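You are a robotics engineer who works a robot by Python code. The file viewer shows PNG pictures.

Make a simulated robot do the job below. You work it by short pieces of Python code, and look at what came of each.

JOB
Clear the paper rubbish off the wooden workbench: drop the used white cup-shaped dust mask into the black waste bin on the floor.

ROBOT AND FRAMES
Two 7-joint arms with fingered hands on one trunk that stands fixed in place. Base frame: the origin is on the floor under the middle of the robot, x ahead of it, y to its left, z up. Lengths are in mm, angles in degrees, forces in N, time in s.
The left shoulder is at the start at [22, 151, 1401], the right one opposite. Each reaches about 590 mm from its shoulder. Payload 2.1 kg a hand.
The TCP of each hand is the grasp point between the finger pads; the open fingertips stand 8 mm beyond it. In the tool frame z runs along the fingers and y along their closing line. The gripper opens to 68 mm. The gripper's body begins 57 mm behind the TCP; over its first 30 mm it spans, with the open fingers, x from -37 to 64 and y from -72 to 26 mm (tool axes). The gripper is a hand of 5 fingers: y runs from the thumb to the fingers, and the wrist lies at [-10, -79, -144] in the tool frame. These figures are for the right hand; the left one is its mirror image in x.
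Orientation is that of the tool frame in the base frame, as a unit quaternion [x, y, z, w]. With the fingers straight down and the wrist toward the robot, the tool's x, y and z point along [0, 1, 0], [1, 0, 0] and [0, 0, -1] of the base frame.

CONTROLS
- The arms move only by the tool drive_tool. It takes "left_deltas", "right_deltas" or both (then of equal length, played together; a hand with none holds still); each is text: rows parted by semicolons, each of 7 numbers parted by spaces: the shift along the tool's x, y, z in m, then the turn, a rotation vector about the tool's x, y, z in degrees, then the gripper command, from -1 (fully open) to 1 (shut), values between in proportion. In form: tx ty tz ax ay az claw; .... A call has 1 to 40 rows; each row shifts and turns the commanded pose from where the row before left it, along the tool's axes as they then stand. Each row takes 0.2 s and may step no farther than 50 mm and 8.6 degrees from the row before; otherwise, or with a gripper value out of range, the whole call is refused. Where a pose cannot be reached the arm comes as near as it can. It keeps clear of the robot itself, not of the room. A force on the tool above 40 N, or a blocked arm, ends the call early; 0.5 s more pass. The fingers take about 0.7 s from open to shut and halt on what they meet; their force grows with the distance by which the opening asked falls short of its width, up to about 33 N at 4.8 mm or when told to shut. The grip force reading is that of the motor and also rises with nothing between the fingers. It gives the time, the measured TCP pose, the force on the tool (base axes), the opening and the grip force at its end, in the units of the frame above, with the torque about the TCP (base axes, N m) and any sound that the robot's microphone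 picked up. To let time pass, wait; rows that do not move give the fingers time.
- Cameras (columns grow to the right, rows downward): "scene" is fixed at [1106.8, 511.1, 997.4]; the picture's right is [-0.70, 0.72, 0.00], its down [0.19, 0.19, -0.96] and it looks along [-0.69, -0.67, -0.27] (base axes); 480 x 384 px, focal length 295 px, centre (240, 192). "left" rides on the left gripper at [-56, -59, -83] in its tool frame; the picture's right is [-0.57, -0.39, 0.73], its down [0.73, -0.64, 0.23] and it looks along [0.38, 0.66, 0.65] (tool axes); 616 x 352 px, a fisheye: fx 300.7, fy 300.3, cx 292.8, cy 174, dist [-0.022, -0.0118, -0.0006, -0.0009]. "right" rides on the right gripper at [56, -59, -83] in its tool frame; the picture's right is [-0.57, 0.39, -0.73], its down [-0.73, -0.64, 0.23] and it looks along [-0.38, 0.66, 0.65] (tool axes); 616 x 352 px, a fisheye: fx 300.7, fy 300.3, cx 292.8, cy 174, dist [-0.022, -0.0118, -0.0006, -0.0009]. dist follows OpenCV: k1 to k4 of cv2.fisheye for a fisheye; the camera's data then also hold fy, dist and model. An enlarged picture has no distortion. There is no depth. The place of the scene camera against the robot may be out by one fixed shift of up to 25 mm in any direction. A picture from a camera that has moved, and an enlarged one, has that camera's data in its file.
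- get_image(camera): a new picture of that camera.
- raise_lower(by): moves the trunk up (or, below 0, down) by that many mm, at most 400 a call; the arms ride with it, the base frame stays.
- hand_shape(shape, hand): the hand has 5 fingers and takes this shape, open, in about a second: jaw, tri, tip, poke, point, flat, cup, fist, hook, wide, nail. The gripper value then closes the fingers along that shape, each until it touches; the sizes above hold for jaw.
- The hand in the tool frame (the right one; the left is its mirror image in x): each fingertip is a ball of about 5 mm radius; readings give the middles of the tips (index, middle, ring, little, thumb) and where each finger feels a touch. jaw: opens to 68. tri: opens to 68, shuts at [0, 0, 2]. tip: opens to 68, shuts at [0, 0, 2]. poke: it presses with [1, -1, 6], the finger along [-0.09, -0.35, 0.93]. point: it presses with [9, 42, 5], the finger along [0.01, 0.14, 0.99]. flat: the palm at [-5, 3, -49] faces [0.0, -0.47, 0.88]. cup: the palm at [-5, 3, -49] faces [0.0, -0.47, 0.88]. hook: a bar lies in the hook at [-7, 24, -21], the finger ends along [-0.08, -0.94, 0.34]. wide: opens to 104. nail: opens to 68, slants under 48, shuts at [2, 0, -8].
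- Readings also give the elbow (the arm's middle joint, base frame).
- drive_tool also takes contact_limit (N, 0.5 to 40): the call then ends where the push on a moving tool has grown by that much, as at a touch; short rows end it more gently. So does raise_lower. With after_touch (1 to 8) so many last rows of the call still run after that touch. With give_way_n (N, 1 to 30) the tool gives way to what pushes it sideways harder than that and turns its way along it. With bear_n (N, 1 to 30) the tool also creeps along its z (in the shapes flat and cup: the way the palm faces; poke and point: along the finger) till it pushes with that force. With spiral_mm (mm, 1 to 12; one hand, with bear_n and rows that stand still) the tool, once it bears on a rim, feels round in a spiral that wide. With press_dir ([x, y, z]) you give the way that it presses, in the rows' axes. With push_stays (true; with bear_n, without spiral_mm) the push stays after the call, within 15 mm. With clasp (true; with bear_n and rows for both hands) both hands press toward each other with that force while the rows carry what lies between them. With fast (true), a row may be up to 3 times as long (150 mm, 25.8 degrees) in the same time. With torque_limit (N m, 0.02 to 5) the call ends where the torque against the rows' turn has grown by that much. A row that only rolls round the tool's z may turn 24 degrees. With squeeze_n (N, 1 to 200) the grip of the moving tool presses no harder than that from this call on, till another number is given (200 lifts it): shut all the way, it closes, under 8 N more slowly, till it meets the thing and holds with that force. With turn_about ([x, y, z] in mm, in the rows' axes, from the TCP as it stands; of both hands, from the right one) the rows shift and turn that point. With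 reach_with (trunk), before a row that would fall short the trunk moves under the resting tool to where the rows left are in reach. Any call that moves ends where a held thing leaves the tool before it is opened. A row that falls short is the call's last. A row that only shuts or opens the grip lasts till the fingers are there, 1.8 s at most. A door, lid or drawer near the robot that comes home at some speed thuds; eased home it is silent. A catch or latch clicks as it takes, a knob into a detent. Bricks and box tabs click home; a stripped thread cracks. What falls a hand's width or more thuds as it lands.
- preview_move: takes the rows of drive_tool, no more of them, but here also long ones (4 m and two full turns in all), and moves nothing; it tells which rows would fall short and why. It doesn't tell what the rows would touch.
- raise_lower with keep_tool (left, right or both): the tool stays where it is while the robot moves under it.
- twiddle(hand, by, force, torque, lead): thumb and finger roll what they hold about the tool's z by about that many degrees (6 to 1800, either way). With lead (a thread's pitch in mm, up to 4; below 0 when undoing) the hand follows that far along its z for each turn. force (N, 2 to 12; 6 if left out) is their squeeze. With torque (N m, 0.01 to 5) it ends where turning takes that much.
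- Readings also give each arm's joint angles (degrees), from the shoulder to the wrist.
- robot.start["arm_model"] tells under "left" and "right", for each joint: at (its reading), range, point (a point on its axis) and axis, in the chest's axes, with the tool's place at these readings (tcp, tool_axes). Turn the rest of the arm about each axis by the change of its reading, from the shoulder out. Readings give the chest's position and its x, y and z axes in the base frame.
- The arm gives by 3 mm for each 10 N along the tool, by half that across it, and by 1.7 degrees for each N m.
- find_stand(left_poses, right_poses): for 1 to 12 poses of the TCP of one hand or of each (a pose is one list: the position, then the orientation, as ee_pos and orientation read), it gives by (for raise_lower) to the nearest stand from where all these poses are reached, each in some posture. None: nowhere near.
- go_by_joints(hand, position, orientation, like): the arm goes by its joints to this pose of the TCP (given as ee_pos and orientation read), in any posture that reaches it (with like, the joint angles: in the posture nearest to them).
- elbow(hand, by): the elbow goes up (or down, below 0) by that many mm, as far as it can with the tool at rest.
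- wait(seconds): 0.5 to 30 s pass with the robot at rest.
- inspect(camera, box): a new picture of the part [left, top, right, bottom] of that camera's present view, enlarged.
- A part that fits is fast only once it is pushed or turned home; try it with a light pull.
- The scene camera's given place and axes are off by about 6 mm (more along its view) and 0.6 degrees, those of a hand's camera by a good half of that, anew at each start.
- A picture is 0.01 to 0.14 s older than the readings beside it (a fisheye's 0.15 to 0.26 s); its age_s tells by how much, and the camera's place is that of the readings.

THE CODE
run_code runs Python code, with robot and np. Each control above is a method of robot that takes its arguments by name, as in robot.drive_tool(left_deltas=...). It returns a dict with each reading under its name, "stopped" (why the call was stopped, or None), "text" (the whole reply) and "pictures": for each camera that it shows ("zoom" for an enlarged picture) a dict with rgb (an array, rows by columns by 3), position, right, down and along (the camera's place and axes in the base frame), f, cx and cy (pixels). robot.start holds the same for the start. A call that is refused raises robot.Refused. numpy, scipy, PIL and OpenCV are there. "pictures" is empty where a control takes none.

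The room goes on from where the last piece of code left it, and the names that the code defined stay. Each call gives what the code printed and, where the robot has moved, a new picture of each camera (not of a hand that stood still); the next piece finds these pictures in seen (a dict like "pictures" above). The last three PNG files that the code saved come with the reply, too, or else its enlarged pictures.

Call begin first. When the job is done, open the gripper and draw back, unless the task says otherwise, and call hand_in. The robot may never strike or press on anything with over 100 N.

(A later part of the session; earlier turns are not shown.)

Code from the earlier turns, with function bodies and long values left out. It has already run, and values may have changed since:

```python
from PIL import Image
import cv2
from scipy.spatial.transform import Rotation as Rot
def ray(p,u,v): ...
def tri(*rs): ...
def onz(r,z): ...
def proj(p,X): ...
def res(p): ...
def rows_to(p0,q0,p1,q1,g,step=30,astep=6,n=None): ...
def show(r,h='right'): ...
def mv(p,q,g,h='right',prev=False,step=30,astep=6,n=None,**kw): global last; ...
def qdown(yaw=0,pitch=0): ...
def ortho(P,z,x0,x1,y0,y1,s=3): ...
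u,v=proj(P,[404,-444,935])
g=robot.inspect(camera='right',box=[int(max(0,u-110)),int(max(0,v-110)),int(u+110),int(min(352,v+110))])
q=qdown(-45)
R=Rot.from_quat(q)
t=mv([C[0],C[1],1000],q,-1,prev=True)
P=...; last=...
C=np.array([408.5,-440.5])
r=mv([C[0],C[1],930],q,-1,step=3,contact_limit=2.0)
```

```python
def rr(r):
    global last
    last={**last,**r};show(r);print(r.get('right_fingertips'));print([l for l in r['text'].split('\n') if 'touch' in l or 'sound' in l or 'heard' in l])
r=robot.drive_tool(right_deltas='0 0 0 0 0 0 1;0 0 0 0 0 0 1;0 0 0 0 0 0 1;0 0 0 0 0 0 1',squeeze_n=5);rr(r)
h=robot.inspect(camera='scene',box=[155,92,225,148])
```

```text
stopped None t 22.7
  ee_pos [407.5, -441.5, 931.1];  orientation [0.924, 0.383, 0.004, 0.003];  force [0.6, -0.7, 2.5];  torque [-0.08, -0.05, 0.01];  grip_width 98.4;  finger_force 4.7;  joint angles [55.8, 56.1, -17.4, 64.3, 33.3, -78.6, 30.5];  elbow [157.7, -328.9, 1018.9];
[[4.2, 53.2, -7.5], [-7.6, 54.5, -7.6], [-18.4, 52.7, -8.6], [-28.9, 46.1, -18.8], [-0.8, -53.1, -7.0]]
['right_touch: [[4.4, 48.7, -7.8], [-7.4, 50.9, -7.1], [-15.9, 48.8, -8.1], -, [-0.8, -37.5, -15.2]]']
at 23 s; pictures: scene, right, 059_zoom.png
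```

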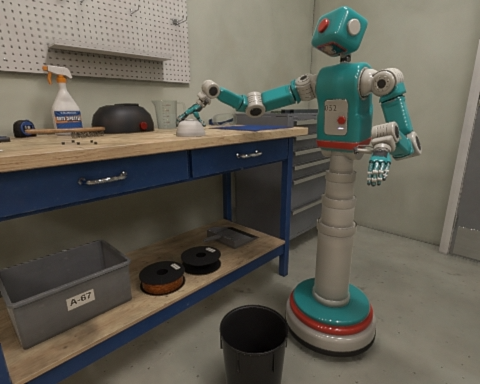

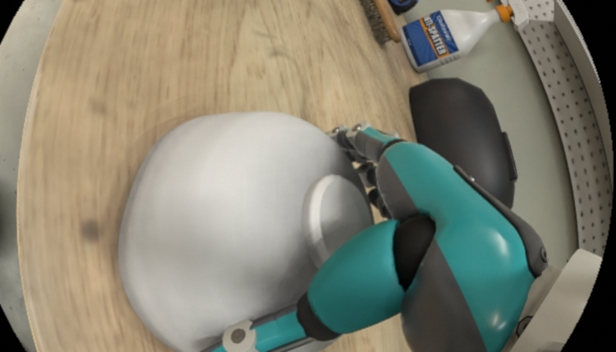

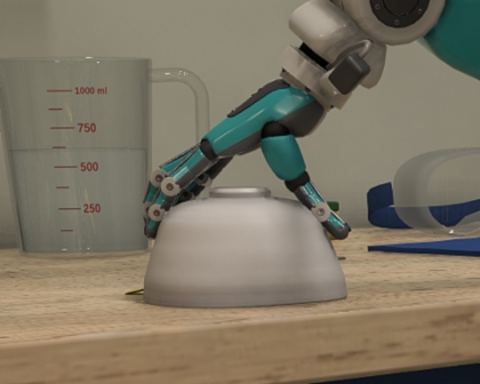

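```python
r=robot.drive_tool(right_deltas=';'.join(['0 0 -0.003 0 0 0 1']*7));rr(r)
r=robot.wait(seconds=2);rr(r)
h=robot.inspect(camera='scene',box=[155,92,225,148])
```

```text
stopped stopped in row 7 (right hand): the held thing left the tool; the commanded pose is now the measured one t 24.4
  ee_pos [407.8, -440.4, 945.2];  orientation [0.924, 0.383, 0.004, 0.003];  force [0.1, -0.7, 2.7];  torque [-0.06, -0.02, 0.0];  grip_width 83.0;  finger_force 0.0;  joint angles [58.8, 56.1, -17.7, 64.2, 33.0, -81.0, 29.4];  elbow [156.6, -329.6, 1023.5];
[[3.8, 47.4, -2.5], [-6.3, 47.5, -1.9], [-18.1, 44.8, -3.6], [-29.5, 37.7, -11.8], [-0.1, -46.1, -2.3]]
['right_touch: [[4.0, 43.6, -0.1], [-7.0, 45.1, -0.4], -, -, -]']
stopped None t 26.5
  ee_pos [407.5, -440.0, 945.7];  orientation [0.924, 0.383, 0.004, 0.002];  force [-0.2, 0.4, 3.8];  torque [0.02, -0.03, 0.02];  grip_width 79.3;  finger_force 5.7;  joint angles [59.1, 56.0, -17.8, 64.0, 33.0, -81.1, 29.3];  elbow [156.6, -329.6, 1023.5];
[[3.8, 44.1, -1.5], [-7.0, 44.6, -2.3], [-18.3, 41.4, -0.1], [-29.5, 37.7, -11.8], [-0.3, -41.4, -1.2]]
['right_touch: [[3.7, 42.6, 0.7], [-7.6, 42.5, 1.3], [-16.7, 39.1, 1.2], -, [0.0, -39.4, 0.9]]']
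at 26 s; pictures: scene, right, 063_zoom.png
```

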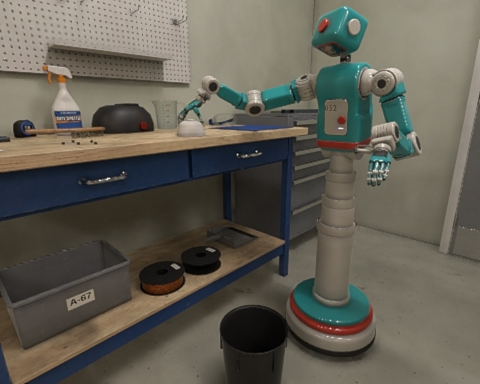

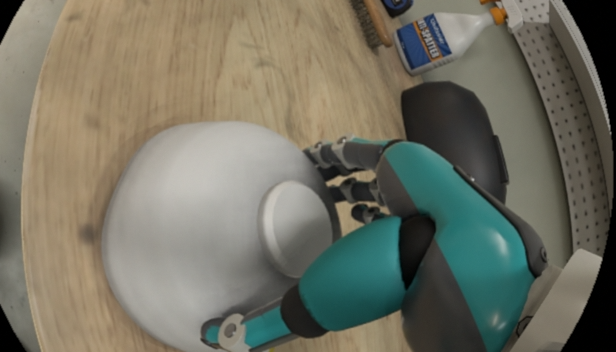

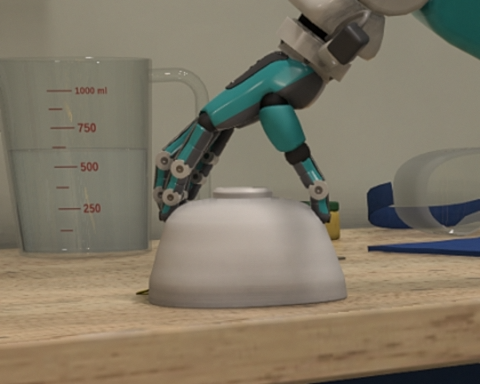

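```python
r=robot.drive_tool(right_deltas='0 0 0 0 0 0 -0.9;0 0 -0.004 0 0 0 -1;0 0 -0.006 0 0 0 -1');rr(r)
r=mv([408,-441,1000],q,-1,step=12)
r=robot.hand_shape(shape='nail',hand='right');rr(r)
P=robot.get_image(camera='right')['pictures']['right'];P1=P
Image.fromarray(np.hstack([ortho(P,902,310,500,-540,-340),ortho(P,963,310,500,-540,-340)])).save('o1.png')
h=robot.inspect(camera='scene',box=[165,105,215,145]);H2=h['pictures']['zoom']
Image.fromarray(H2['rgb']).save('z.png')
```

```text
stopped None t 28.3
  ee_pos [408.2, -442.2, 956.4];  orientation [0.924, 0.383, 0.004, 0.002];  force [0.6, 1.0, 0.0];  torque [-0.01, 0.03, -0.02];  grip_width 103.9;  finger_force 0.0;  joint angles [61.0, 56.1, -17.9, 63.8, 32.9, -82.6, 28.5];  elbow [164.7, -323.7, 1027.9];
[[4.0, 55.9, -9.7], [-7.0, 57.0, -9.2], [-17.7, 57.7, -12.4], [-30.9, 51.5, -24.3], [0.6, -56.3, -10.6]]
[]
stopped None t 29.5
  ee_pos [407.9, -440.8, 1000.1];  orientation [0.924, 0.383, -0.001, -0.002];  force [0.8, -0.9, 0.2];  torque [0.0, -0.01, 0.0];  grip_width 103.9;  finger_force 0.0;  joint angles [72.7, 54.6, -20.3, 60.1, 30.4, -89.3, 24.1];  elbow [173.5, -323.5, 1048.2];
stopped None t 30.4
  ee_pos [407.8, -441.0, 999.9];  orientation [0.924, 0.383, 0.0, -0.001];  force [0.6, 0.3, -0.1];  torque [0.03, -0.03, -0.05];  grip_width 68.1;  finger_force 0.0;  joint angles [72.6, 54.6, -20.3, 60.1, 30.4, -89.3, 24.1];  elbow [173.5, -323.5, 1048.2];
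[[0.0, 38.5, 0.6], [-6.4, -1.0, -29.5], [-17.2, -4.2, -31.1], [-24.7, -6.0, -36.3], [-0.3, -39.0, -0.1]]
[]
at 30 s; pictures: scene, right, o1.png, z.png
```

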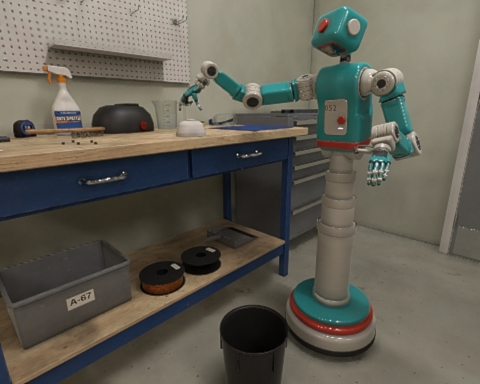

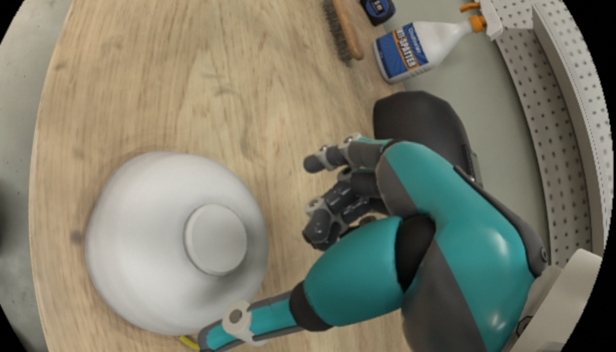

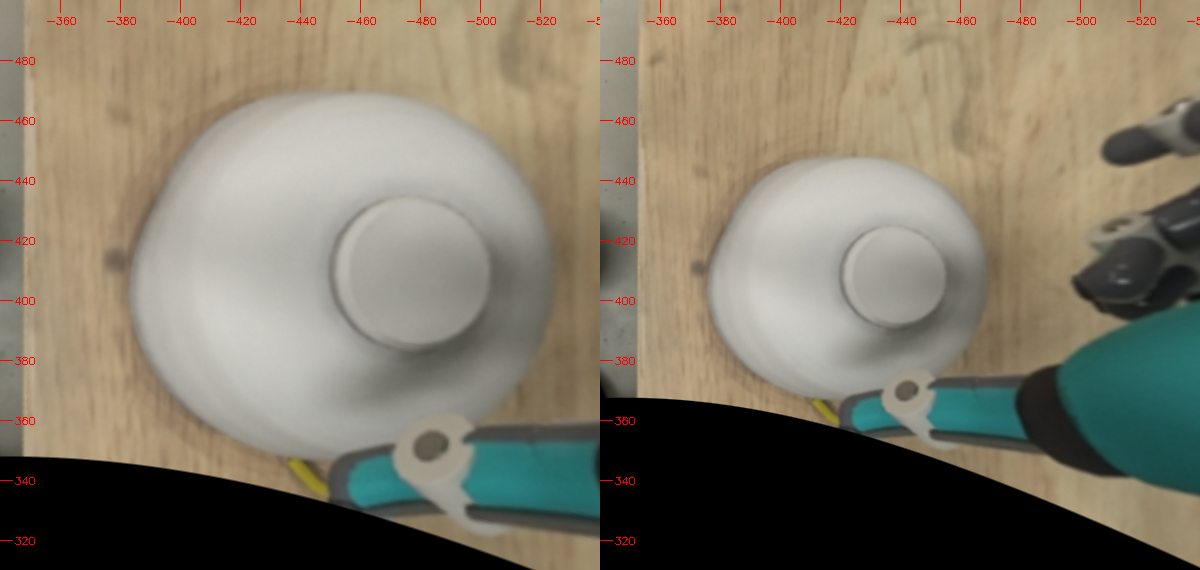

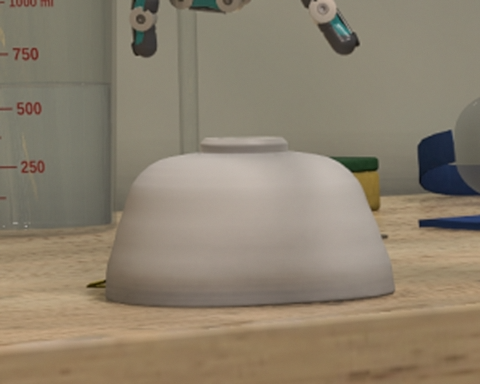

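```python
r=mv([408.5,-439.5,975],q,-0.35,step=6)
r=robot.wait(seconds=0.5);rr(r)
h=robot.inspect(camera='scene',box=[165,100,215,140])
P=robot.get_image(camera='right')['pictures']['right'];P2=P
Image.fromarray(np.hstack([ortho(P,902,310,500,-540,-340),ortho(P,963,310,500,-540,-340)])).save('o1.png')
Image.fromarray(h['pictures']['zoom']['rgb']).save('z.png')
```

```text
stopped None t 31.9
  ee_pos [406.6, -439.2, 972.6];  orientation [0.924, 0.383, 0.001, -0.002];  force [0.8, 1.2, -0.5];  torque [0.02, -0.02, 0.02];  grip_width 39.0;  finger_force 0.1;  joint angles [65.2, 55.5, -18.5, 63.4, 31.8, -86.4, 27.1];  elbow [166.2, -325.7, 1034.4];
stopped None t 32.5
  ee_pos [406.6, -439.1, 972.7];  orientation [0.924, 0.383, -0.001, -0.002];  force [0.9, 0.2, 0.0];  torque [-0.03, -0.01, -0.03];  grip_width 47.0;  finger_force 0.0;  joint angles [65.3, 55.5, -18.5, 63.4, 31.8, -86.4, 27.1];  elbow [166.2, -325.7, 1034.4];
[[0.6, 27.1, -7.8], [-5.7, -3.5, -31.2], [-16.1, -4.9, -36.6], [-24.7, -5.4, -40.6], [0.3, -27.8, -7.8]]
[]
at 33 s; pictures: scene, right, o1.png, z.png
```

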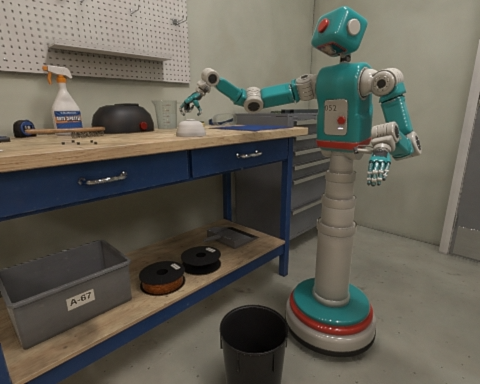

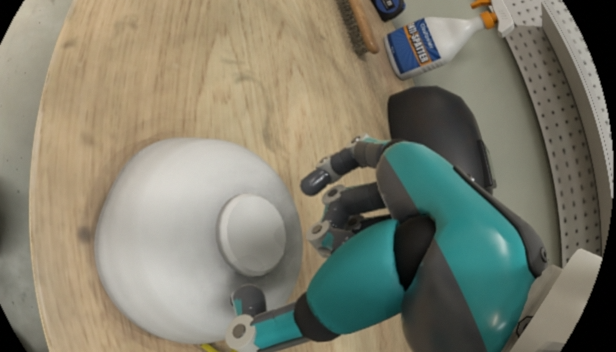

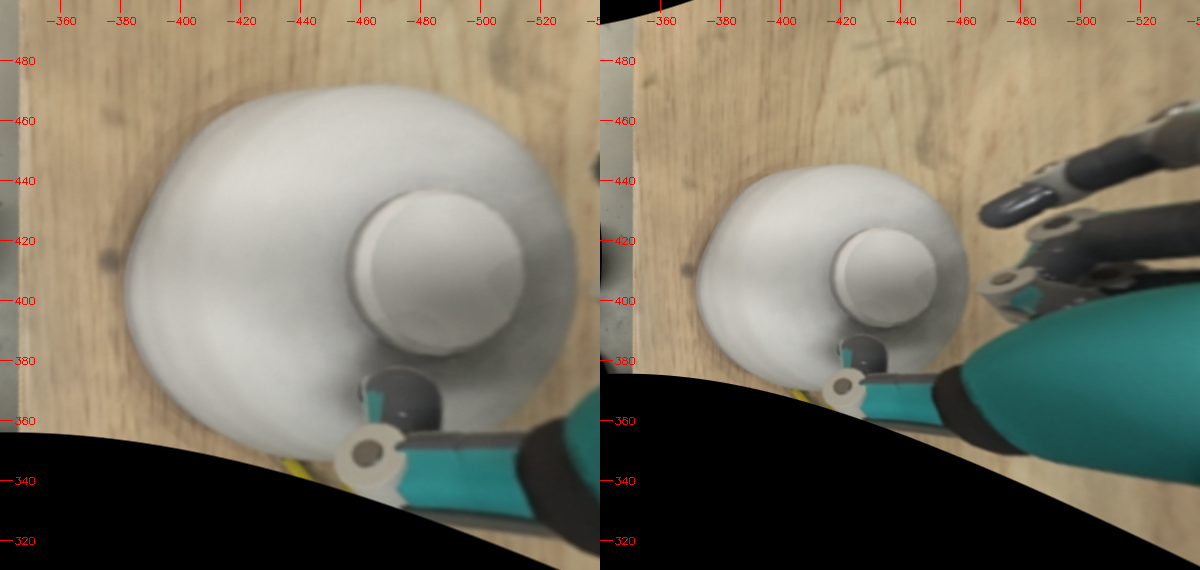

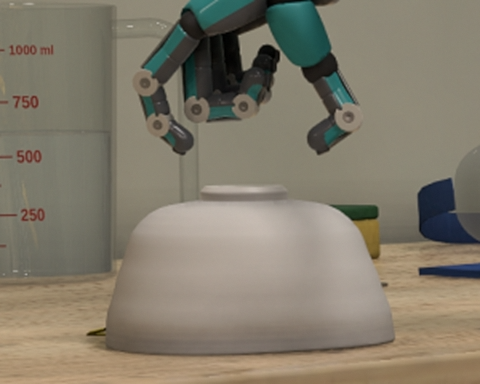

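```python
def tipsb(r):
    return np.array(r['right_ee_pos'])+Rot.from_quat(r['right_orientation']).apply(np.array(r['right_fingertips']))
T=tipsb(last);print(T.round(1))
g=robot.inspect(camera='right',box=[190,150,360,320]);G3=g['pictures']['zoom']
im=G3['rgb'].copy()
for X in (T[0],T[4]):
    u,v=proj(G3,X);rad=5*G3['f']/np.dot(X-G3['position'],G3['along']);print(u,v,rad);cv2.circle(im,(int(u),int(v)),int(rad),(255,0,0),1)
Image.fromarray(im).save('z.png')
Hh=h['pictures']['zoom'];print(proj(Hh,T[0]),proj(Hh,T[4]))
```

```text
[[ 426.2 -457.9  980.4]
 [ 400.2 -440.8 1003.9]
 [ 391.9 -447.1 1009.3]
 [ 385.5 -452.9 1013.3]
 [ 387.2 -419.3  980.6]]
457.9373082768104 106.17077297020333 37.87108552733663
267.37797133883845 492.4727206926104 53.20469943700306
[159.41829676 138.71615646] [297.90099138 138.03236879]
at 33 s; pictures: z.png
```

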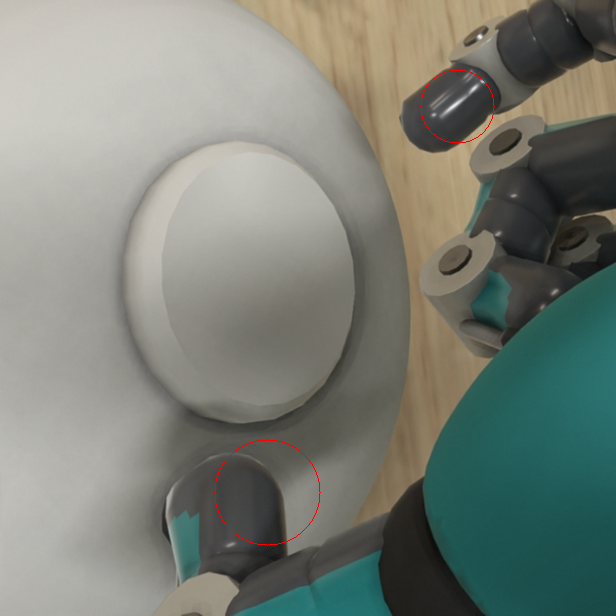

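```python
def corr(P,obs):
    sh=[]
    for X,(u,v) in obs:
        o,dd=ray(P,u,v);w=X-o;sh.append(w-dd*(w@dd))
    print(np.round(sh,1));Q=dict(P);Q['position']=P['position']+np.mean(sh,0);return Q
G3c=corr(G3,[(T[0],(438,116)),(T[4],(228,506))]);Hc=corr(Hh,[(T[0],(182,142)),(T[4],(319,142))])
V,e_=tri(ray(G3c,259,280),ray(Hc,244.5,187));print(V,e_, R.inv().apply(V-np.array(last['right_ee_pos'])))
```

```text
[[ 0.9 -1.6  2.3]
 [ 0.6 -3.   2.2]]
[[ 7.1 -5.1  1.3]
 [ 6.5 -5.1  1.6]]
[ 408.3 -440.7  962.8] [0.6, 0.6] [0.07071068 2.33345238 9.9       ]
at 33 s; pictures: none, as the robot has not moved
```

```python
r=mv([408.3,-440.7,964],q,-0.35,step=4)
r=robot.wait(seconds=0.5);rr(r)
r=mv([408.3,-440.7,950],q,-0.35,step=1.5,contact_limit=2.0);rr(r)
h=robot.inspect(camera='scene',box=[165,100,215,140])
```

```text
stopped None t 33.5
  ee_pos [410.3, -440.6, 965.6];  orientation [0.924, 0.382, 0.002, 0.002];  force [0.4, 0.1, 0.3];  torque [0.0, -0.03, -0.01];  grip_width 47.0;  finger_force 0.0;  joint angles [63.7, 55.2, -18.3, 62.9, 31.6, -84.2, 27.5];  elbow [166.0, -326.5, 1031.1];
stopped None t 34.0
  ee_pos [410.1, -440.7, 965.6];  orientation [0.924, 0.382, 0.002, 0.002];  force [0.6, 0.2, 1.0];  torque [-0.02, 0.0, 0.04];  grip_width 47.0;  finger_force 0.1;  joint angles [63.7, 55.2, -18.3, 62.9, 31.6, -84.2, 27.5];  elbow [166.0, -326.5, 1031.1];
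[[0.6, 27.1, -7.8], [-5.7, -3.5, -31.2], [-16.1, -4.9, -36.6], [-24.7, -5.4, -40.6], [0.3, -27.8, -7.8]]
[]
stopped stopped in row 10 (right hand): the force on the tool changed by as much as was asked; the commanded pose now lies on the row's line, as far along as the tool got t 36.6
  ee_pos [409.4, -439.8, 953.6];  orientation [0.924, 0.382, 0.002, 0.002];  force [-0.3, 0.7, 1.0];  torque [0.02, 0.02, 0.06];  grip_width 46.8;  finger_force 0.0;  joint angles [61.0, 55.4, -17.7, 63.5, 32.0, -82.7, 28.3];  elbow [164.4, -323.8, 1024.0];
stopped stopped in row 10 (right hand): the force on the tool changed by as much as was asked; the commanded pose now lies on the row's line, as far along as the tool got t 36.6
  ee_pos [409.4, -439.8, 953.6];  orientation [0.924, 0.382, 0.002, 0.002];  force [-0.3, 0.7, 1.0];  torque [0.02, 0.02, 0.06];  grip_width 46.8;  finger_force 0.0;  joint angles [61.0, 55.4, -17.7, 63.5, 32.0, -82.7, 28.3];  elbow [164.4, -323.8, 1024.0];
[[0.6, 27.1, -7.8], [-5.7, -3.5, -31.2], [-16.1, -4.9, -36.6], [-24.7, -5.4, -40.6], [0.3, -27.8, -7.8]]
[]
at 37 s; pictures: scene, right, 080_zoom.png
```

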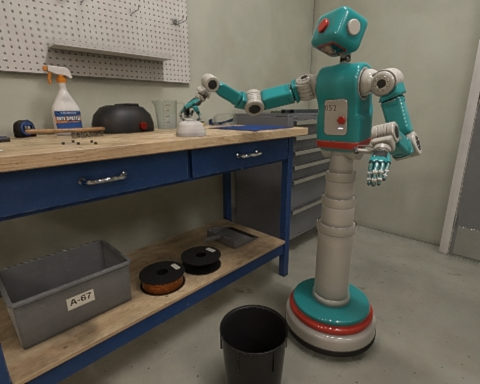

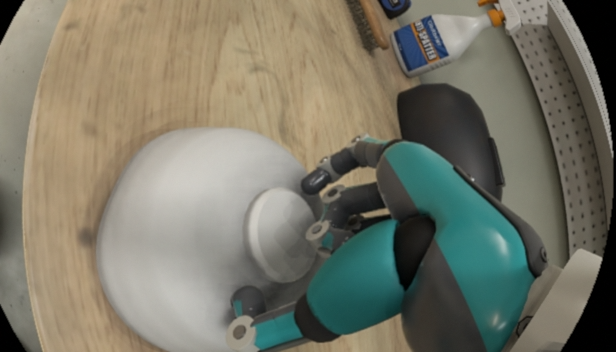

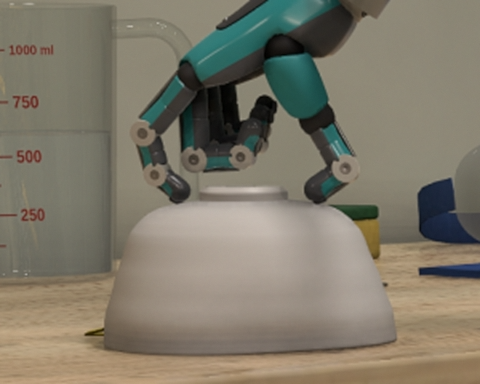

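```python
r=robot.drive_tool(right_deltas='0 0 0 0 0 0 -0.35;0 0 0 0 0 0 -0.35;0 0 0 0 0 0 1;0 0 0 0 0 0 1;0 0 0 0 0 0 1',squeeze_n=6,bear_n=2.5);rr(r)
h=robot.inspect(camera='scene',box=[165,100,215,140])
g=robot.inspect(camera='right',box=[200,150,370,320])
```

```text
stopped None t 38.3
  ee_pos [409.1, -439.8, 953.1];  orientation [0.924, 0.382, 0.002, 0.002];  force [0.8, -0.7, 2.4];  torque [0.02, 0.01, -0.04];  grip_width 31.1;  finger_force 5.2;  joint angles [60.8, 55.5, -17.6, 63.6, 32.0, -82.6, 28.4];  elbow [163.7, -326.6, 1024.3];
[[1.3, 18.7, -8.1], [-5.9, -1.6, -32.5], [-15.5, -4.5, -38.5], [-23.1, -4.7, -41.7], [0.8, -22.1, -7.8]]
['right_touch: [[-0.5, 16.8, -5.0], -, -, -, [-0.7, -18.9, -5.4]]']
at 38 s; pictures: scene, right, 083_zoom.png, 084_zoom.png
```

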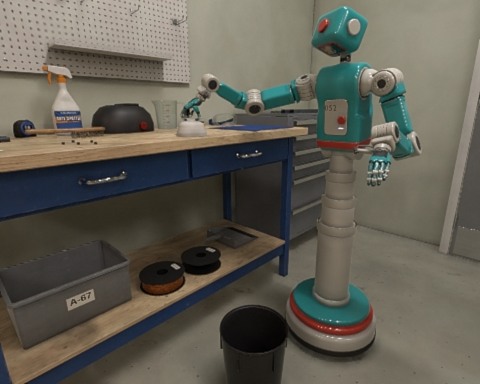

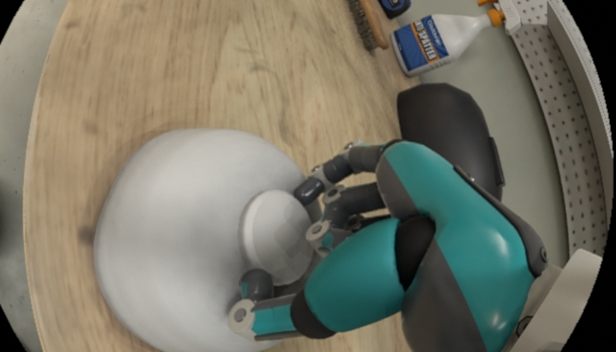

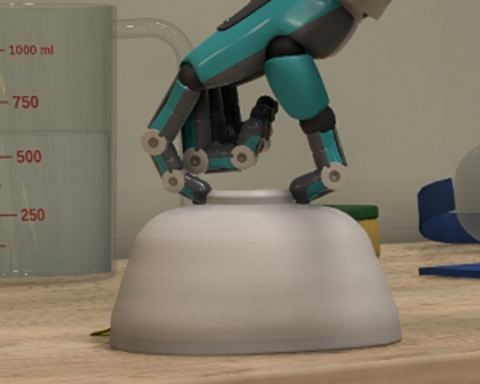

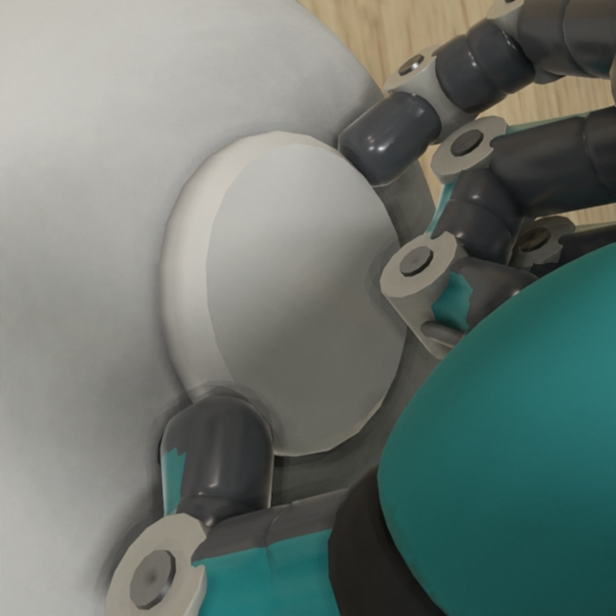

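```python
r=robot.drive_tool(right_deltas=';'.join(['0 0 -0.003 0 0 0 1']*8));rr(r)
r=robot.wait(seconds=2);rr(r)
h=robot.inspect(camera='scene',box=[160,92,220,140])
g=robot.inspect(camera='right',box=[200,150,370,320])
```

```text
stopped stopped in row 7 (right hand): the held thing left the tool; the commanded pose is now the measured one t 40.2
  ee_pos [408.9, -440.8, 967.9];  orientation [0.924, 0.382, 0.002, 0.002];  force [-0.6, -0.1, 0.2];  torque [-0.02, -0.02, -0.05];  grip_width 8.3;  finger_force 0.0;  joint angles [64.3, 55.1, -18.2, 62.8, 31.4, -84.8, 27.2];  elbow [165.9, -323.0, 1035.4];
[[2.2, 7.8, -7.2], [-5.9, -3.5, -31.3], [-15.7, -5.0, -37.9], [-23.9, -5.9, -40.9], [0.7, -11.4, -8.0]]
[]
stopped None t 42.3
  ee_pos [409.0, -440.7, 968.0];  orientation [0.924, 0.382, 0.002, 0.002];  force [0.0, -0.5, -0.5];  torque [0.03, -0.02, -0.03];  grip_width 0.0;  finger_force 6.3;  joint angles [64.3, 55.1, -18.2, 62.8, 31.4, -84.8, 27.1];  elbow [169.1, -327.7, 1032.9];
[[2.9, 0.5, -8.8], [-6.2, -1.7, -38.1], [-15.9, -4.1, -42.6], [-24.3, -3.8, -45.0], [1.0, -4.6, -7.7]]
[]
at 42 s; pictures: scene, right, 088_zoom.png, 089_zoom.png
```

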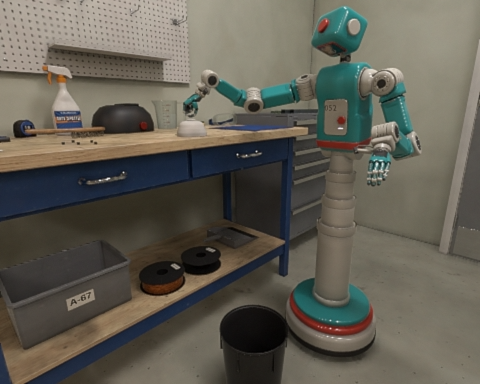

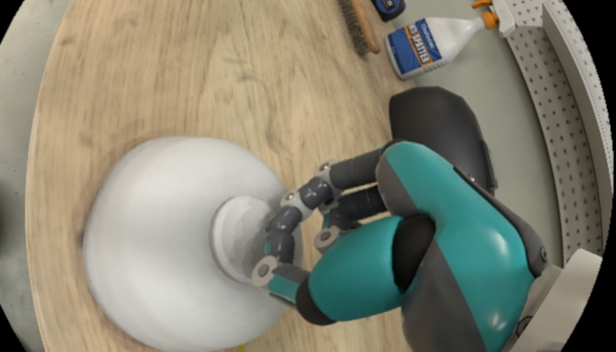

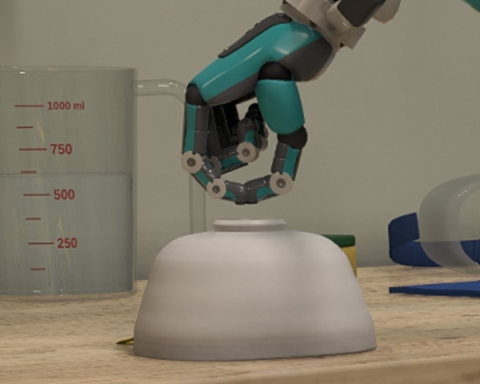

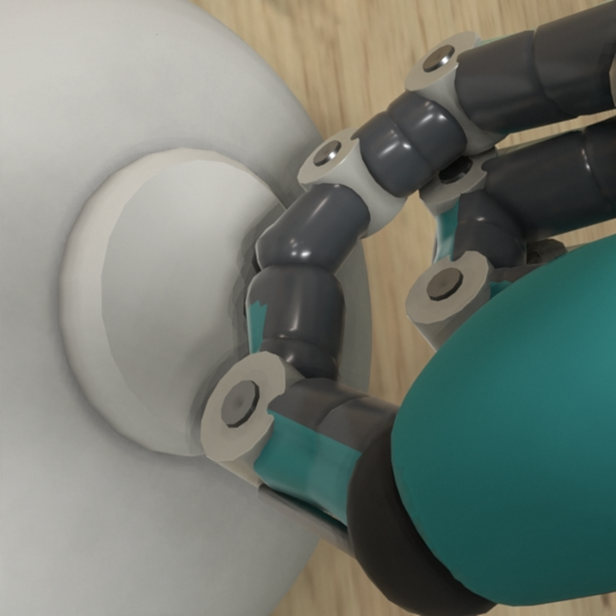

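```python
r=mv([408,-441,1000],q,-1,step=10)
r=robot.hand_shape(shape='wide',hand='right');rr(r)
P=robot.get_image(camera='right')['pictures']['right']
shift_tool=R.inv().apply([0.75,-2.3,2.25])
def cr(P):
    Q=dict(P);Q['position']=P['position']+Rot.from_quat(last['right_orientation']).apply(shift_tool);return Q
def cs(P):
    Q=dict(P);Q['position']=P['position']+np.array([6.8,-5.1,1.45]);return Q
Image.fromarray(np.hstack([ortho(cr(P),902,310,500,-540,-340),ortho(cr(P),962.8,310,500,-540,-340)])).save('o1.png')
h=robot.inspect(camera='scene',box=[160,92,220,140]);Image.fromarray(h['pictures']['zoom']['rgb']).save('z.png')
```

```text
stopped None t 43.6
  ee_pos [409.5, -441.1, 1000.0];  orientation [0.924, 0.382, 0.001, 0.001];  force [0.8, 0.6, 0.2];  torque [0.0, -0.03, -0.03];  grip_width 67.2;  finger_force 0.0;  joint angles [72.6, 54.2, -19.7, 60.0, 29.7, -89.2, 23.9];  elbow [178.1, -324.3, 1051.9];
stopped None t 44.5
  ee_pos [409.6, -441.0, 999.8];  orientation [0.923, 0.384, 0.001, 0.0];  force [0.2, 0.7, 0.4];  torque [0.03, 0.0, 0.0];  grip_width 102.4;  finger_force 0.0;  joint angles [72.6, 54.2, -19.7, 60.1, 29.7, -89.2, 23.9];  elbow [178.1, -324.3, 1051.9];
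[[3.6, 56.3, -9.6], [-7.0, 54.9, -7.7], [-19.7, 50.7, -9.0], [-30.6, 46.2, -18.8], [-1.3, -54.8, -9.1]]
[]
at 45 s; pictures: scene, right, o1.png, z.png
```

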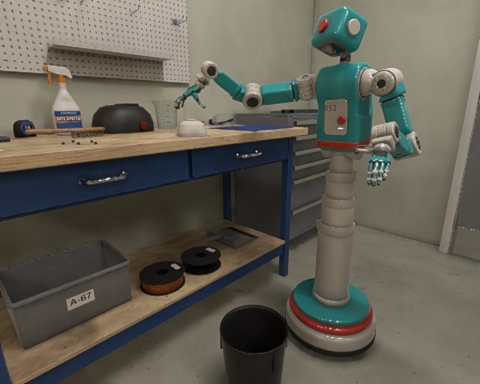

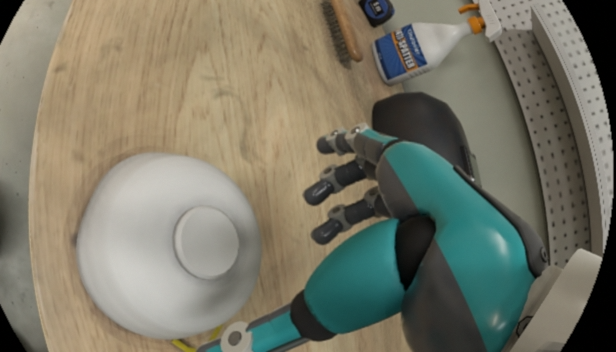

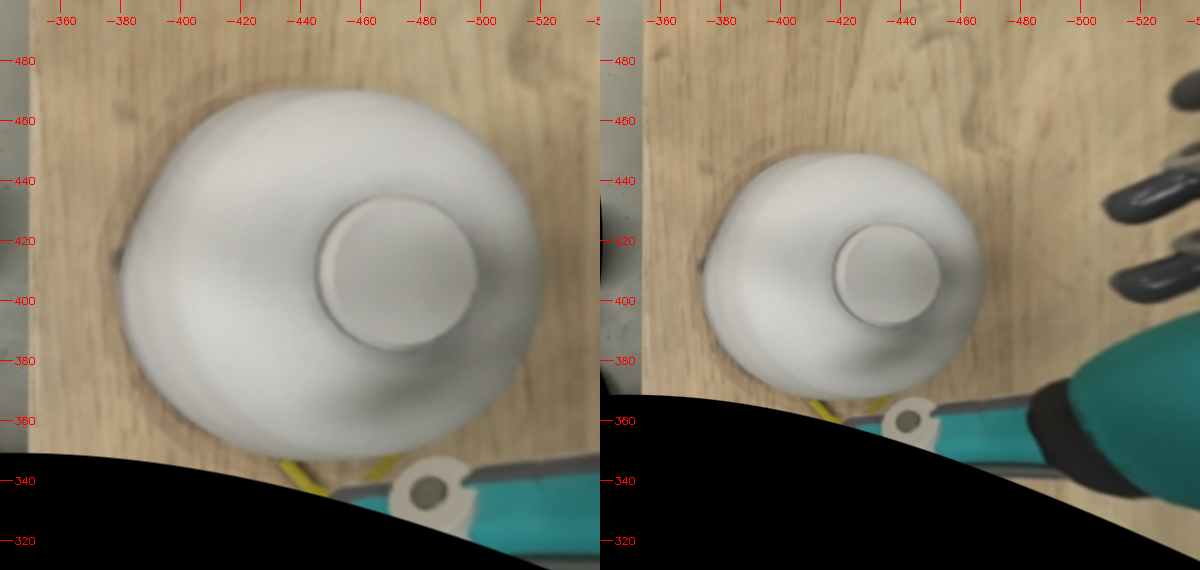

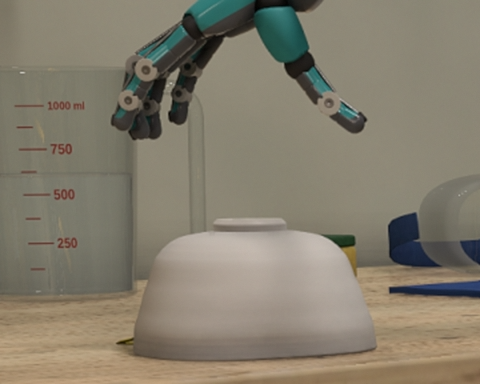

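```python
C=np.array([409.7,-432.8])
r=mv([C[0],C[1],955],q,-1,step=10)
r=robot.wait(seconds=0.5);rr(r)
r=mv([C[0],C[1],924],q,-1,step=2,contact_limit=5.0);rr(r)
h=robot.inspect(camera='scene',box=[160,92,220,140])
r=robot.drive_tool(right_deltas=';'.join(['0 0 0 0 0 0 1']*4),squeeze_n=10);rr(r)
h=robot.inspect(camera='scene',box=[160,92,220,140])
```

```text
stopped None t 46.0
  ee_pos [409.0, -434.0, 955.0];  orientation [0.923, 0.384, 0.0, 0.0];  force [-0.4, -0.5, 1.0];  torque [0.02, -0.02, -0.03];  grip_width 102.9;  finger_force 0.2;  joint angles [60.2, 55.1, -17.0, 65.8, 31.5, -84.5, 29.4];  elbow [162.8, -323.4, 1021.8];
stopped None t 46.5
  ee_pos [409.0, -434.0, 955.1];  orientation [0.923, 0.384, 0.0, -0.001];  force [-0.1, -0.4, -0.6];  torque [0.0, 0.0, 0.01];  grip_width 102.9;  finger_force 0.0;  joint angles [60.3, 55.1, -17.0, 65.8, 31.5, -84.5, 29.4];  elbow [162.8, -323.4, 1021.8];
[[3.6, 56.3, -9.6], [-6.7, 56.3, -9.1], [-18.7, 56.7, -10.9], [-30.4, 51.5, -25.4], [0.1, -54.8, -10.0]]
[]
stopped stopped in row 16 (right hand): the force on the tool changed by as much as was asked; the commanded pose now lies on the row's line, as far along as the tool got t 50.5
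  ee_pos [409.1, -431.7, 927.9];  orientation [0.925, 0.379, 0.0, 0.0];  force [-0.1, 0.2, 0.9];  torque [0.0, 0.0, 0.06];  grip_width 103.4;  finger_force 0.0;  joint angles [55.1, 54.4, -16.3, 65.9, 31.1, -80.6, 31.7];  elbow [160.7, -323.0, 1014.4];
stopped stopped in row 16 (right hand): the force on the tool changed by as much as was asked; the commanded pose now lies on the row's line, as far along as the tool got t 50.5
  ee_pos [409.1, -431.7, 927.9];  orientation [0.925, 0.379, 0.0, 0.0];  force [-0.1, 0.2, 0.9];  torque [0.0, 0.0, 0.06];  grip_width 103.4;  finger_force 0.0;  joint angles [55.1, 54.4, -16.3, 65.9, 31.1, -80.6, 31.7];  elbow [160.7, -323.0, 1014.4];
[[3.9, 56.7, -9.8], [-6.8, 56.9, -10.3], [-18.7, 56.7, -10.9], [-30.4, 51.5, -25.4], [0.8, -55.5, -11.5]]
['right_touch: [[4.4, 51.0, -13.0], -, -, -, [0.5, -38.1, -16.0]]']
stopped None t 51.6
  ee_pos [409.5, -431.3, 928.4];  orientation [0.925, 0.379, 0.0, 0.0];  force [-0.1, -0.4, 3.0];  torque [-0.03, 0.02, -0.06];  grip_width 98.5;  finger_force 5.3;  joint angles [55.2, 54.3, -16.4, 65.9, 30.9, -80.6, 31.8];  elbow [160.7, -323.0, 1014.4];
[[5.1, 54.0, -7.7], [-6.3, 54.6, -8.0], [-18.5, 53.3, -8.3], [-29.5, 46.9, -19.8], [0.0, -53.4, -8.1]]
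['right_touch: [[4.3, 48.6, -12.2], [-7.2, 50.3, -7.6], [-17.5, 49.3, -8.5], -, [-0.5, -36.7, -17.6]]']
at 52 s; pictures: scene, right, 099_zoom.png, 101_zoom.png
```

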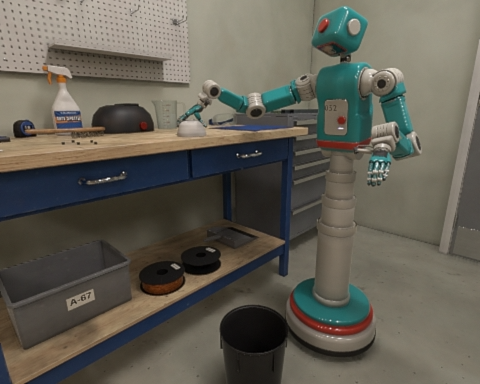

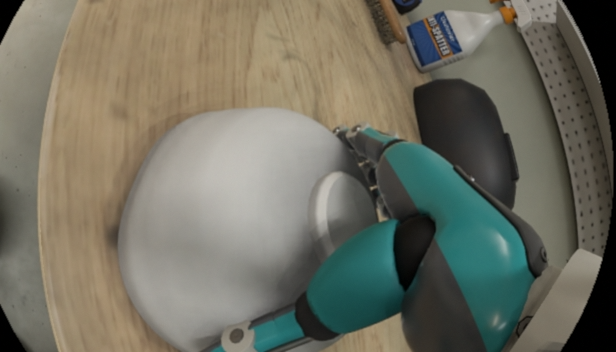

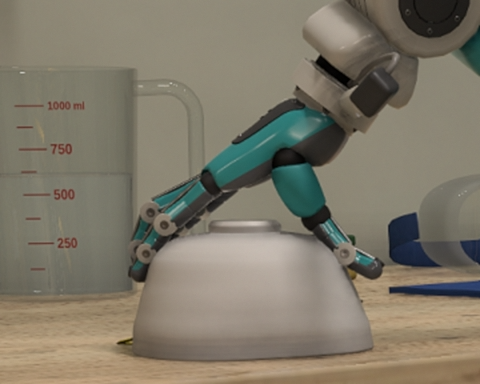

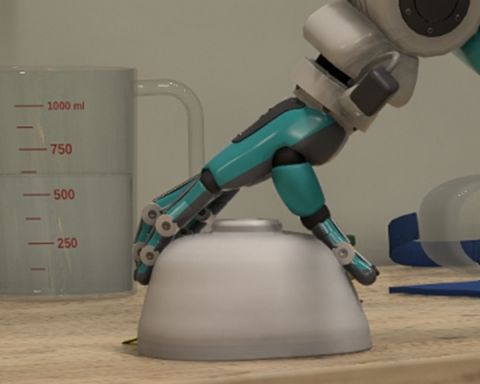

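```python
r=robot.wait(seconds=1.5);rr(r)
r=robot.drive_tool(right_deltas=';'.join(['0 0 0 0 0 0 1']*8),squeeze_n=20);rr(r);print(r['text'])
r=robot.wait(seconds=1.5);rr(r)
h=robot.inspect(camera='scene',box=[160,92,220,140])
```

```text
stopped None t 53.1
  ee_pos [409.4, -431.5, 928.1];  orientation [0.925, 0.379, 0.0, 0.0];  force [0.3, 0.5, 0.9];  torque [0.02, 0.03, 0.01];  grip_width 96.9;  finger_force 5.1;  joint angles [55.2, 54.3, -16.4, 65.9, 31.0, -80.7, 31.8];  elbow [160.7, -323.0, 1014.4];
[[3.5, 51.7, -7.2], [-6.7, 51.9, -6.2], [-18.5, 53.3, -8.3], [-29.3, 45.3, -18.5], [1.3, -52.1, -7.1]]
['right_touch: [[3.8, 46.6, -9.9], [-7.5, 47.7, -5.0], -, -, [-0.4, -37.0, -15.5]]']
stopped None t 55.2
  ee_pos [409.7, -431.4, 928.0];  orientation [0.926, 0.379, 0.0, 0.003];  force [0.5, -0.8, 2.4];  torque [-0.11, -0.05, 0.01];  grip_width 88.2;  finger_force 5.0;  joint angles [55.1, 54.3, -16.4, 66.1, 30.9, -80.5, 31.9];  elbow [160.0, -325.6, 1011.5];
[[3.8, 47.5, -4.2], [-7.3, 49.1, -4.1], [-18.5, 53.3, -8.3], [-29.1, 40.2, -13.3], [-0.2, -47.9, -4.2]]
['right_touch: [[4.3, 43.8, -5.1], [-7.1, 44.8, -2.4], -, [-28.3, 38.9, -11.3], [-1.0, -35.6, -18.9]]']
time_s: 55.2
left_ee_pos: [350.0, 249.0, 810.0]
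left_orientation: [0.604, 0.786, 0.102, 0.079]
left_force: [0.2, 0.2, -0.3]
left_mean force: [-0.04, -0.03, 0.07]
left_torque: [0.0, 0.01, 0.0]
left_grip_width: 67.8
left_finger_force: 0.1
left_shape: jaw
left_fingertips: [[-3.8, 37.9, 2.3], [7.4, 39.5, 2.7], [17.9, 39.4, -0.3], [28.0, 37.4, -13.4], [0.5, -39.6, 0.9]]
left_joint angles: [-2.3, 21.0, 8.2, 118.8, 7.2, -62.1, 19.3]
left_elbow: [35.9, 231.9, 875.9]
right_ee_pos: [409.7, -431.4, 928.0]
right_orientation: [0.926, 0.379, 0.0, 0.003]
right_force: [0.5, -0.8, 2.4]
right_mean force: [0.07, -0.32, 2.48]
right_torque: [-0.11, -0.05, 0.01]
right_grip_width: 88.2
right_finger_force: 5.0
right_shape: wide
right_fingertips: [[3.8, 47.5, -4.2], [-7.3, 49.1, -4.1], [-18.5, 53.3, -8.3], [-29.1, 40.2, -13.3], [-0.2, -47.9, -4.2]]
right_touch: [[4.3, 43.8, -5.1], [-7.1, 44.8, -2.4], -, [-28.3, 38.9, -11.3], [-1.0, -35.6, -18.9]]
right_joint angles: [55.1, 54.3, -16.4, 66.1, 30.9, -80.5, 31.9]
right_elbow: [160.0, -325.6, 1011.5]
right joints allow a turn about the tool's z of: [50.0, -50.0]
trunk travel left (down, up): [-321.0, 583.0]
chest position: [26.2, -0.6, 1082.7]
chest axes: [[0.995, 0.0, -0.1], [0.0, 1.0, 0.0005], [0.1, -0.0005, 0.995]]
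stopped None t 56.7
  ee_pos [409.7, -431.2, 927.5];  orientation [0.925, 0.379, -0.001, 0.0];  force [0.7, 0.6, 1.8];  torque [-0.03, -0.01, 0.01];  grip_width 86.9;  finger_force 8.1;  joint angles [55.1, 54.3, -16.4, 66.0, 31.0, -80.6, 31.8];  elbow [160.0, -325.6, 1011.5];
[[2.7, 47.1, -4.0], [-7.8, 47.0, -2.6], [-17.7, 52.0, -7.9], [-29.8, 38.0, -13.3], [0.7, -46.4, -2.2]]
['right_touch: [[2.7, 42.8, -2.5], [-8.1, 44.1, -1.8], -, [-27.8, 36.4, -11.8], [-0.4, -41.5, -6.2]]']
at 57 s; pictures: scene, right, 106_zoom.png
```

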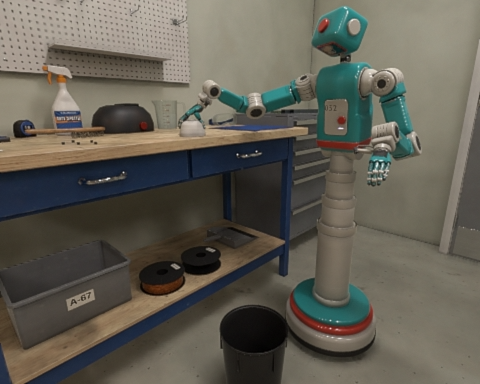

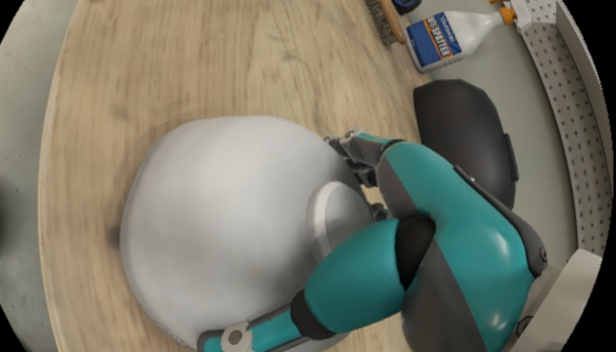

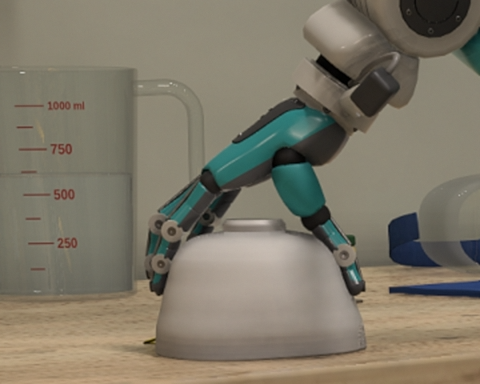

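```python
for i in range(2):
    r=robot.drive_tool(right_deltas=';'.join(['0 0 0 0 0 0 1']*8));rr(r);print(r['right_mean force'])
h=robot.inspect(camera='scene',box=[160,92,220,140])
```

```text
stopped None t 58.8
  ee_pos [409.7, -430.4, 929.2];  orientation [0.925, 0.379, -0.001, -0.002];  force [-2.2, 1.4, 5.0];  torque [0.12, 0.12, 0.0];  grip_width 76.7;  finger_force 19.7;  joint angles [55.6, 54.2, -16.5, 65.6, 31.0, -81.0, 31.6];  elbow [161.5, -325.1, 1012.1];
[[2.8, 39.8, 0.1], [-8.3, 40.1, 0.4], [-18.0, 43.2, -3.0], [-28.6, 34.5, -10.6], [-0.2, -36.3, 0.8]]
['right_touch: [[3.1, 37.0, -0.3], [-8.5, 38.4, 1.1], -, [-28.2, 31.1, -10.8], [0.1, -34.8, 0.3]]']
[-0.95, 0.79, 3.58]
stopped None t 60.6
  ee_pos [408.4, -430.5, 931.1];  orientation [0.926, 0.378, 0.0, -0.001];  force [-3.2, 2.4, 7.7];  torque [0.1, 0.1, 0.0];  grip_width 60.6;  finger_force 19.3;  joint angles [55.9, 54.1, -16.6, 65.4, 31.0, -81.1, 31.5];  elbow [160.2, -322.6, 1013.1];
[[4.0, 32.3, 3.9], [-6.6, 31.3, 2.9], [-18.2, 31.4, 0.8], [-28.2, 31.0, -9.4], [-0.1, -32.0, 2.6]]
['right_touch: [[4.6, 25.9, -9.9], [-6.5, 27.8, 2.6], [-16.3, 27.9, 2.4], -, [0.0, -30.1, 3.0]]']
[-1.6, 1.16, 7.19]
at 61 s; pictures: scene, right, 110_zoom.png
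```

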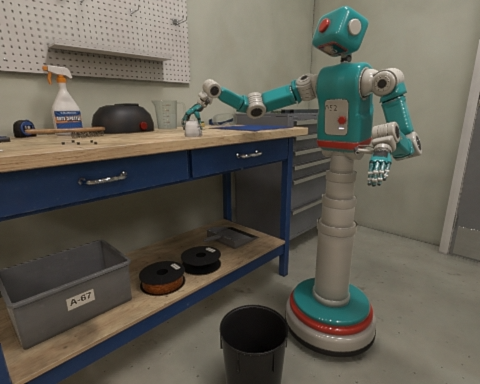

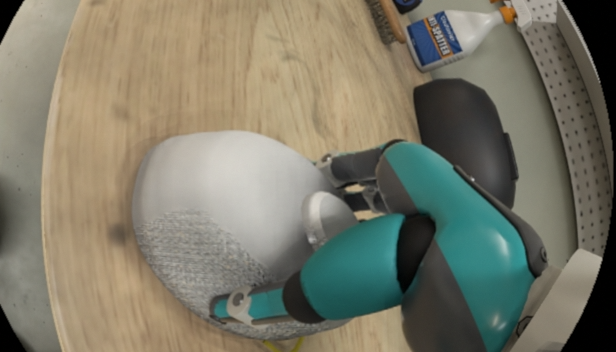

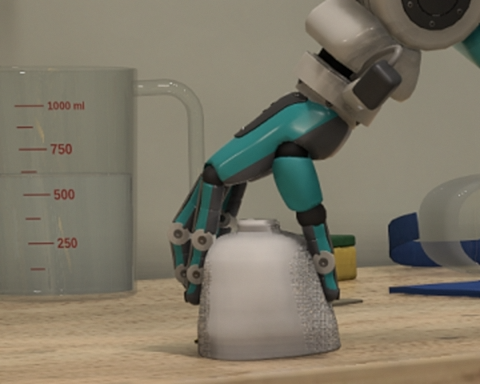

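```python
r=robot.drive_tool(right_deltas=';'.join(['0 0 -0.003 0 0 0 1']*10),squeeze_n=15);rr(r)
r=robot.wait(seconds=1.5);rr(r);print(r['right_force'])
h=robot.inspect(camera='scene',box=[160,92,220,140])
```

```text
stopped None t 62.9
  ee_pos [410.6, -431.5, 957.7];  orientation [0.925, 0.379, 0.001, 0.0];  force [0.6, -0.5, -0.4];  torque [0.01, -0.03, -0.02];  grip_width 58.1;  finger_force 14.7;  joint angles [61.2, 54.4, -17.1, 65.6, 30.5, -85.4, 29.7];  elbow [165.8, -324.0, 1024.8];
[[3.8, 33.7, 3.2], [-8.4, 33.4, 2.3], [-17.8, 33.5, 0.9], [-28.4, 28.5, -9.4], [0.3, -28.8, 2.8]]
['right_touch: [[4.1, 30.7, 3.4], [-8.3, 31.2, 3.4], [-17.7, 29.7, 1.2], -, [0.6, -26.8, 4.6]]']
stopped None t 64.4
  ee_pos [410.5, -431.5, 957.5];  orientation [0.925, 0.379, 0.001, 0.0];  force [-0.5, -0.2, 0.4];  torque [-0.01, 0.01, 0.0];  grip_width 57.9;  finger_force 15.3;  joint angles [61.2, 54.4, -17.1, 65.6, 30.5, -85.4, 29.7];  elbow [165.8, -324.0, 1024.8];
[[2.5, 33.3, 2.8], [-8.4, 33.4, 2.3], [-19.2, 32.7, 1.7], [-28.4, 28.5, -9.4], [0.3, -28.8, 2.8]]
['right_touch: [[2.3, 31.0, 2.7], [-7.8, 30.7, 2.6], [-18.8, 30.8, 1.4], -, [0.0, -25.7, 3.8]]']
[-0.5, -0.2, 0.4]
at 64 s; pictures: scene, right, 114_zoom.png
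```

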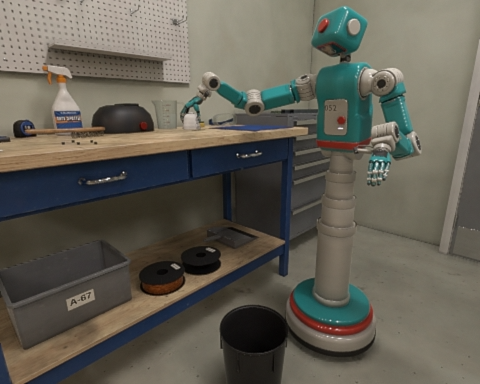

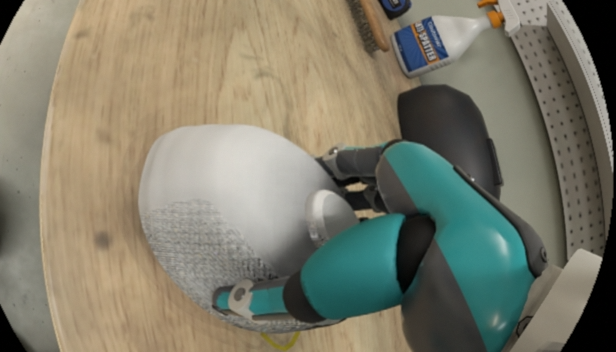

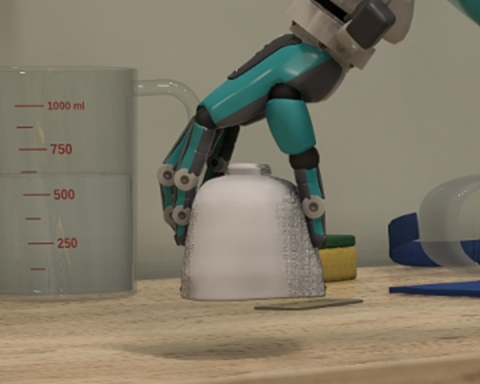

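```python
r=mv([410,-431,1000],q,1,step=10)
q2=qdown(10,10)
t=mv([450,-60,960],q2,1,prev=True,step=15);print(t)
if t.startswith('every'):
    r=mv([440,-240,990],qdown(-15,5),1,step=15);rr(r)
```

```text
stopped None t 65.9
  ee_pos [408.8, -431.8, 1001.1];  orientation [0.924, 0.383, -0.001, -0.001];  force [0.2, 0.0, 0.1];  torque [-0.01, 0.01, 0.03];  grip_width 57.9;  finger_force 15.0;  joint angles [71.4, 53.7, -18.8, 63.2, 29.2, -91.5, 25.4];  elbow [175.3, -319.4, 1048.4];
every row is in reach
right fingertips at the last pose, as now bent (base frame): [[482.0, -50.0, 960.0], [484.0, -61.0, 961.0], [485.0, -72.0, 962.0], [481.0, -82.0, 971.0], [422.0, -64.0, 949.0]]
stopped None t 69.0
  ee_pos [439.9, -236.9, 988.6];  orientation [0.791, 0.61, 0.024, 0.038];  force [0.0, -0.3, -0.7];  torque [0.0, 0.0, 0.03];  grip_width 57.9;  finger_force 15.1;  joint angles [60.9, 40.5, -23.3, 98.0, 33.0, -98.3, 32.7];  elbow [198.0, -285.2, 1001.9];
stopped None t 69.0
  ee_pos [439.9, -236.9, 988.6];  orientation [0.791, 0.61, 0.024, 0.038];  force [0.0, -0.3, -0.7];  torque [0.0, 0.0, 0.03];  grip_width 57.9;  finger_force 15.1;  joint angles [60.9, 40.5, -23.3, 98.0, 33.0, -98.3, 32.7];  elbow [198.0, -285.2, 1001.9];
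[[2.5, 33.3, 2.8], [-8.4, 33.4, 2.3], [-19.2, 32.7, 1.7], [-28.4, 28.5, -9.4], [0.3, -28.8, 2.8]]
['right_touch: [[3.3, 31.1, 3.6], [-8.0, 31.2, 3.4], [-18.1, 30.4, 0.6], -, [-0.2, -25.6, 4.0]]']
at 69 s; pictures: scene, right
```

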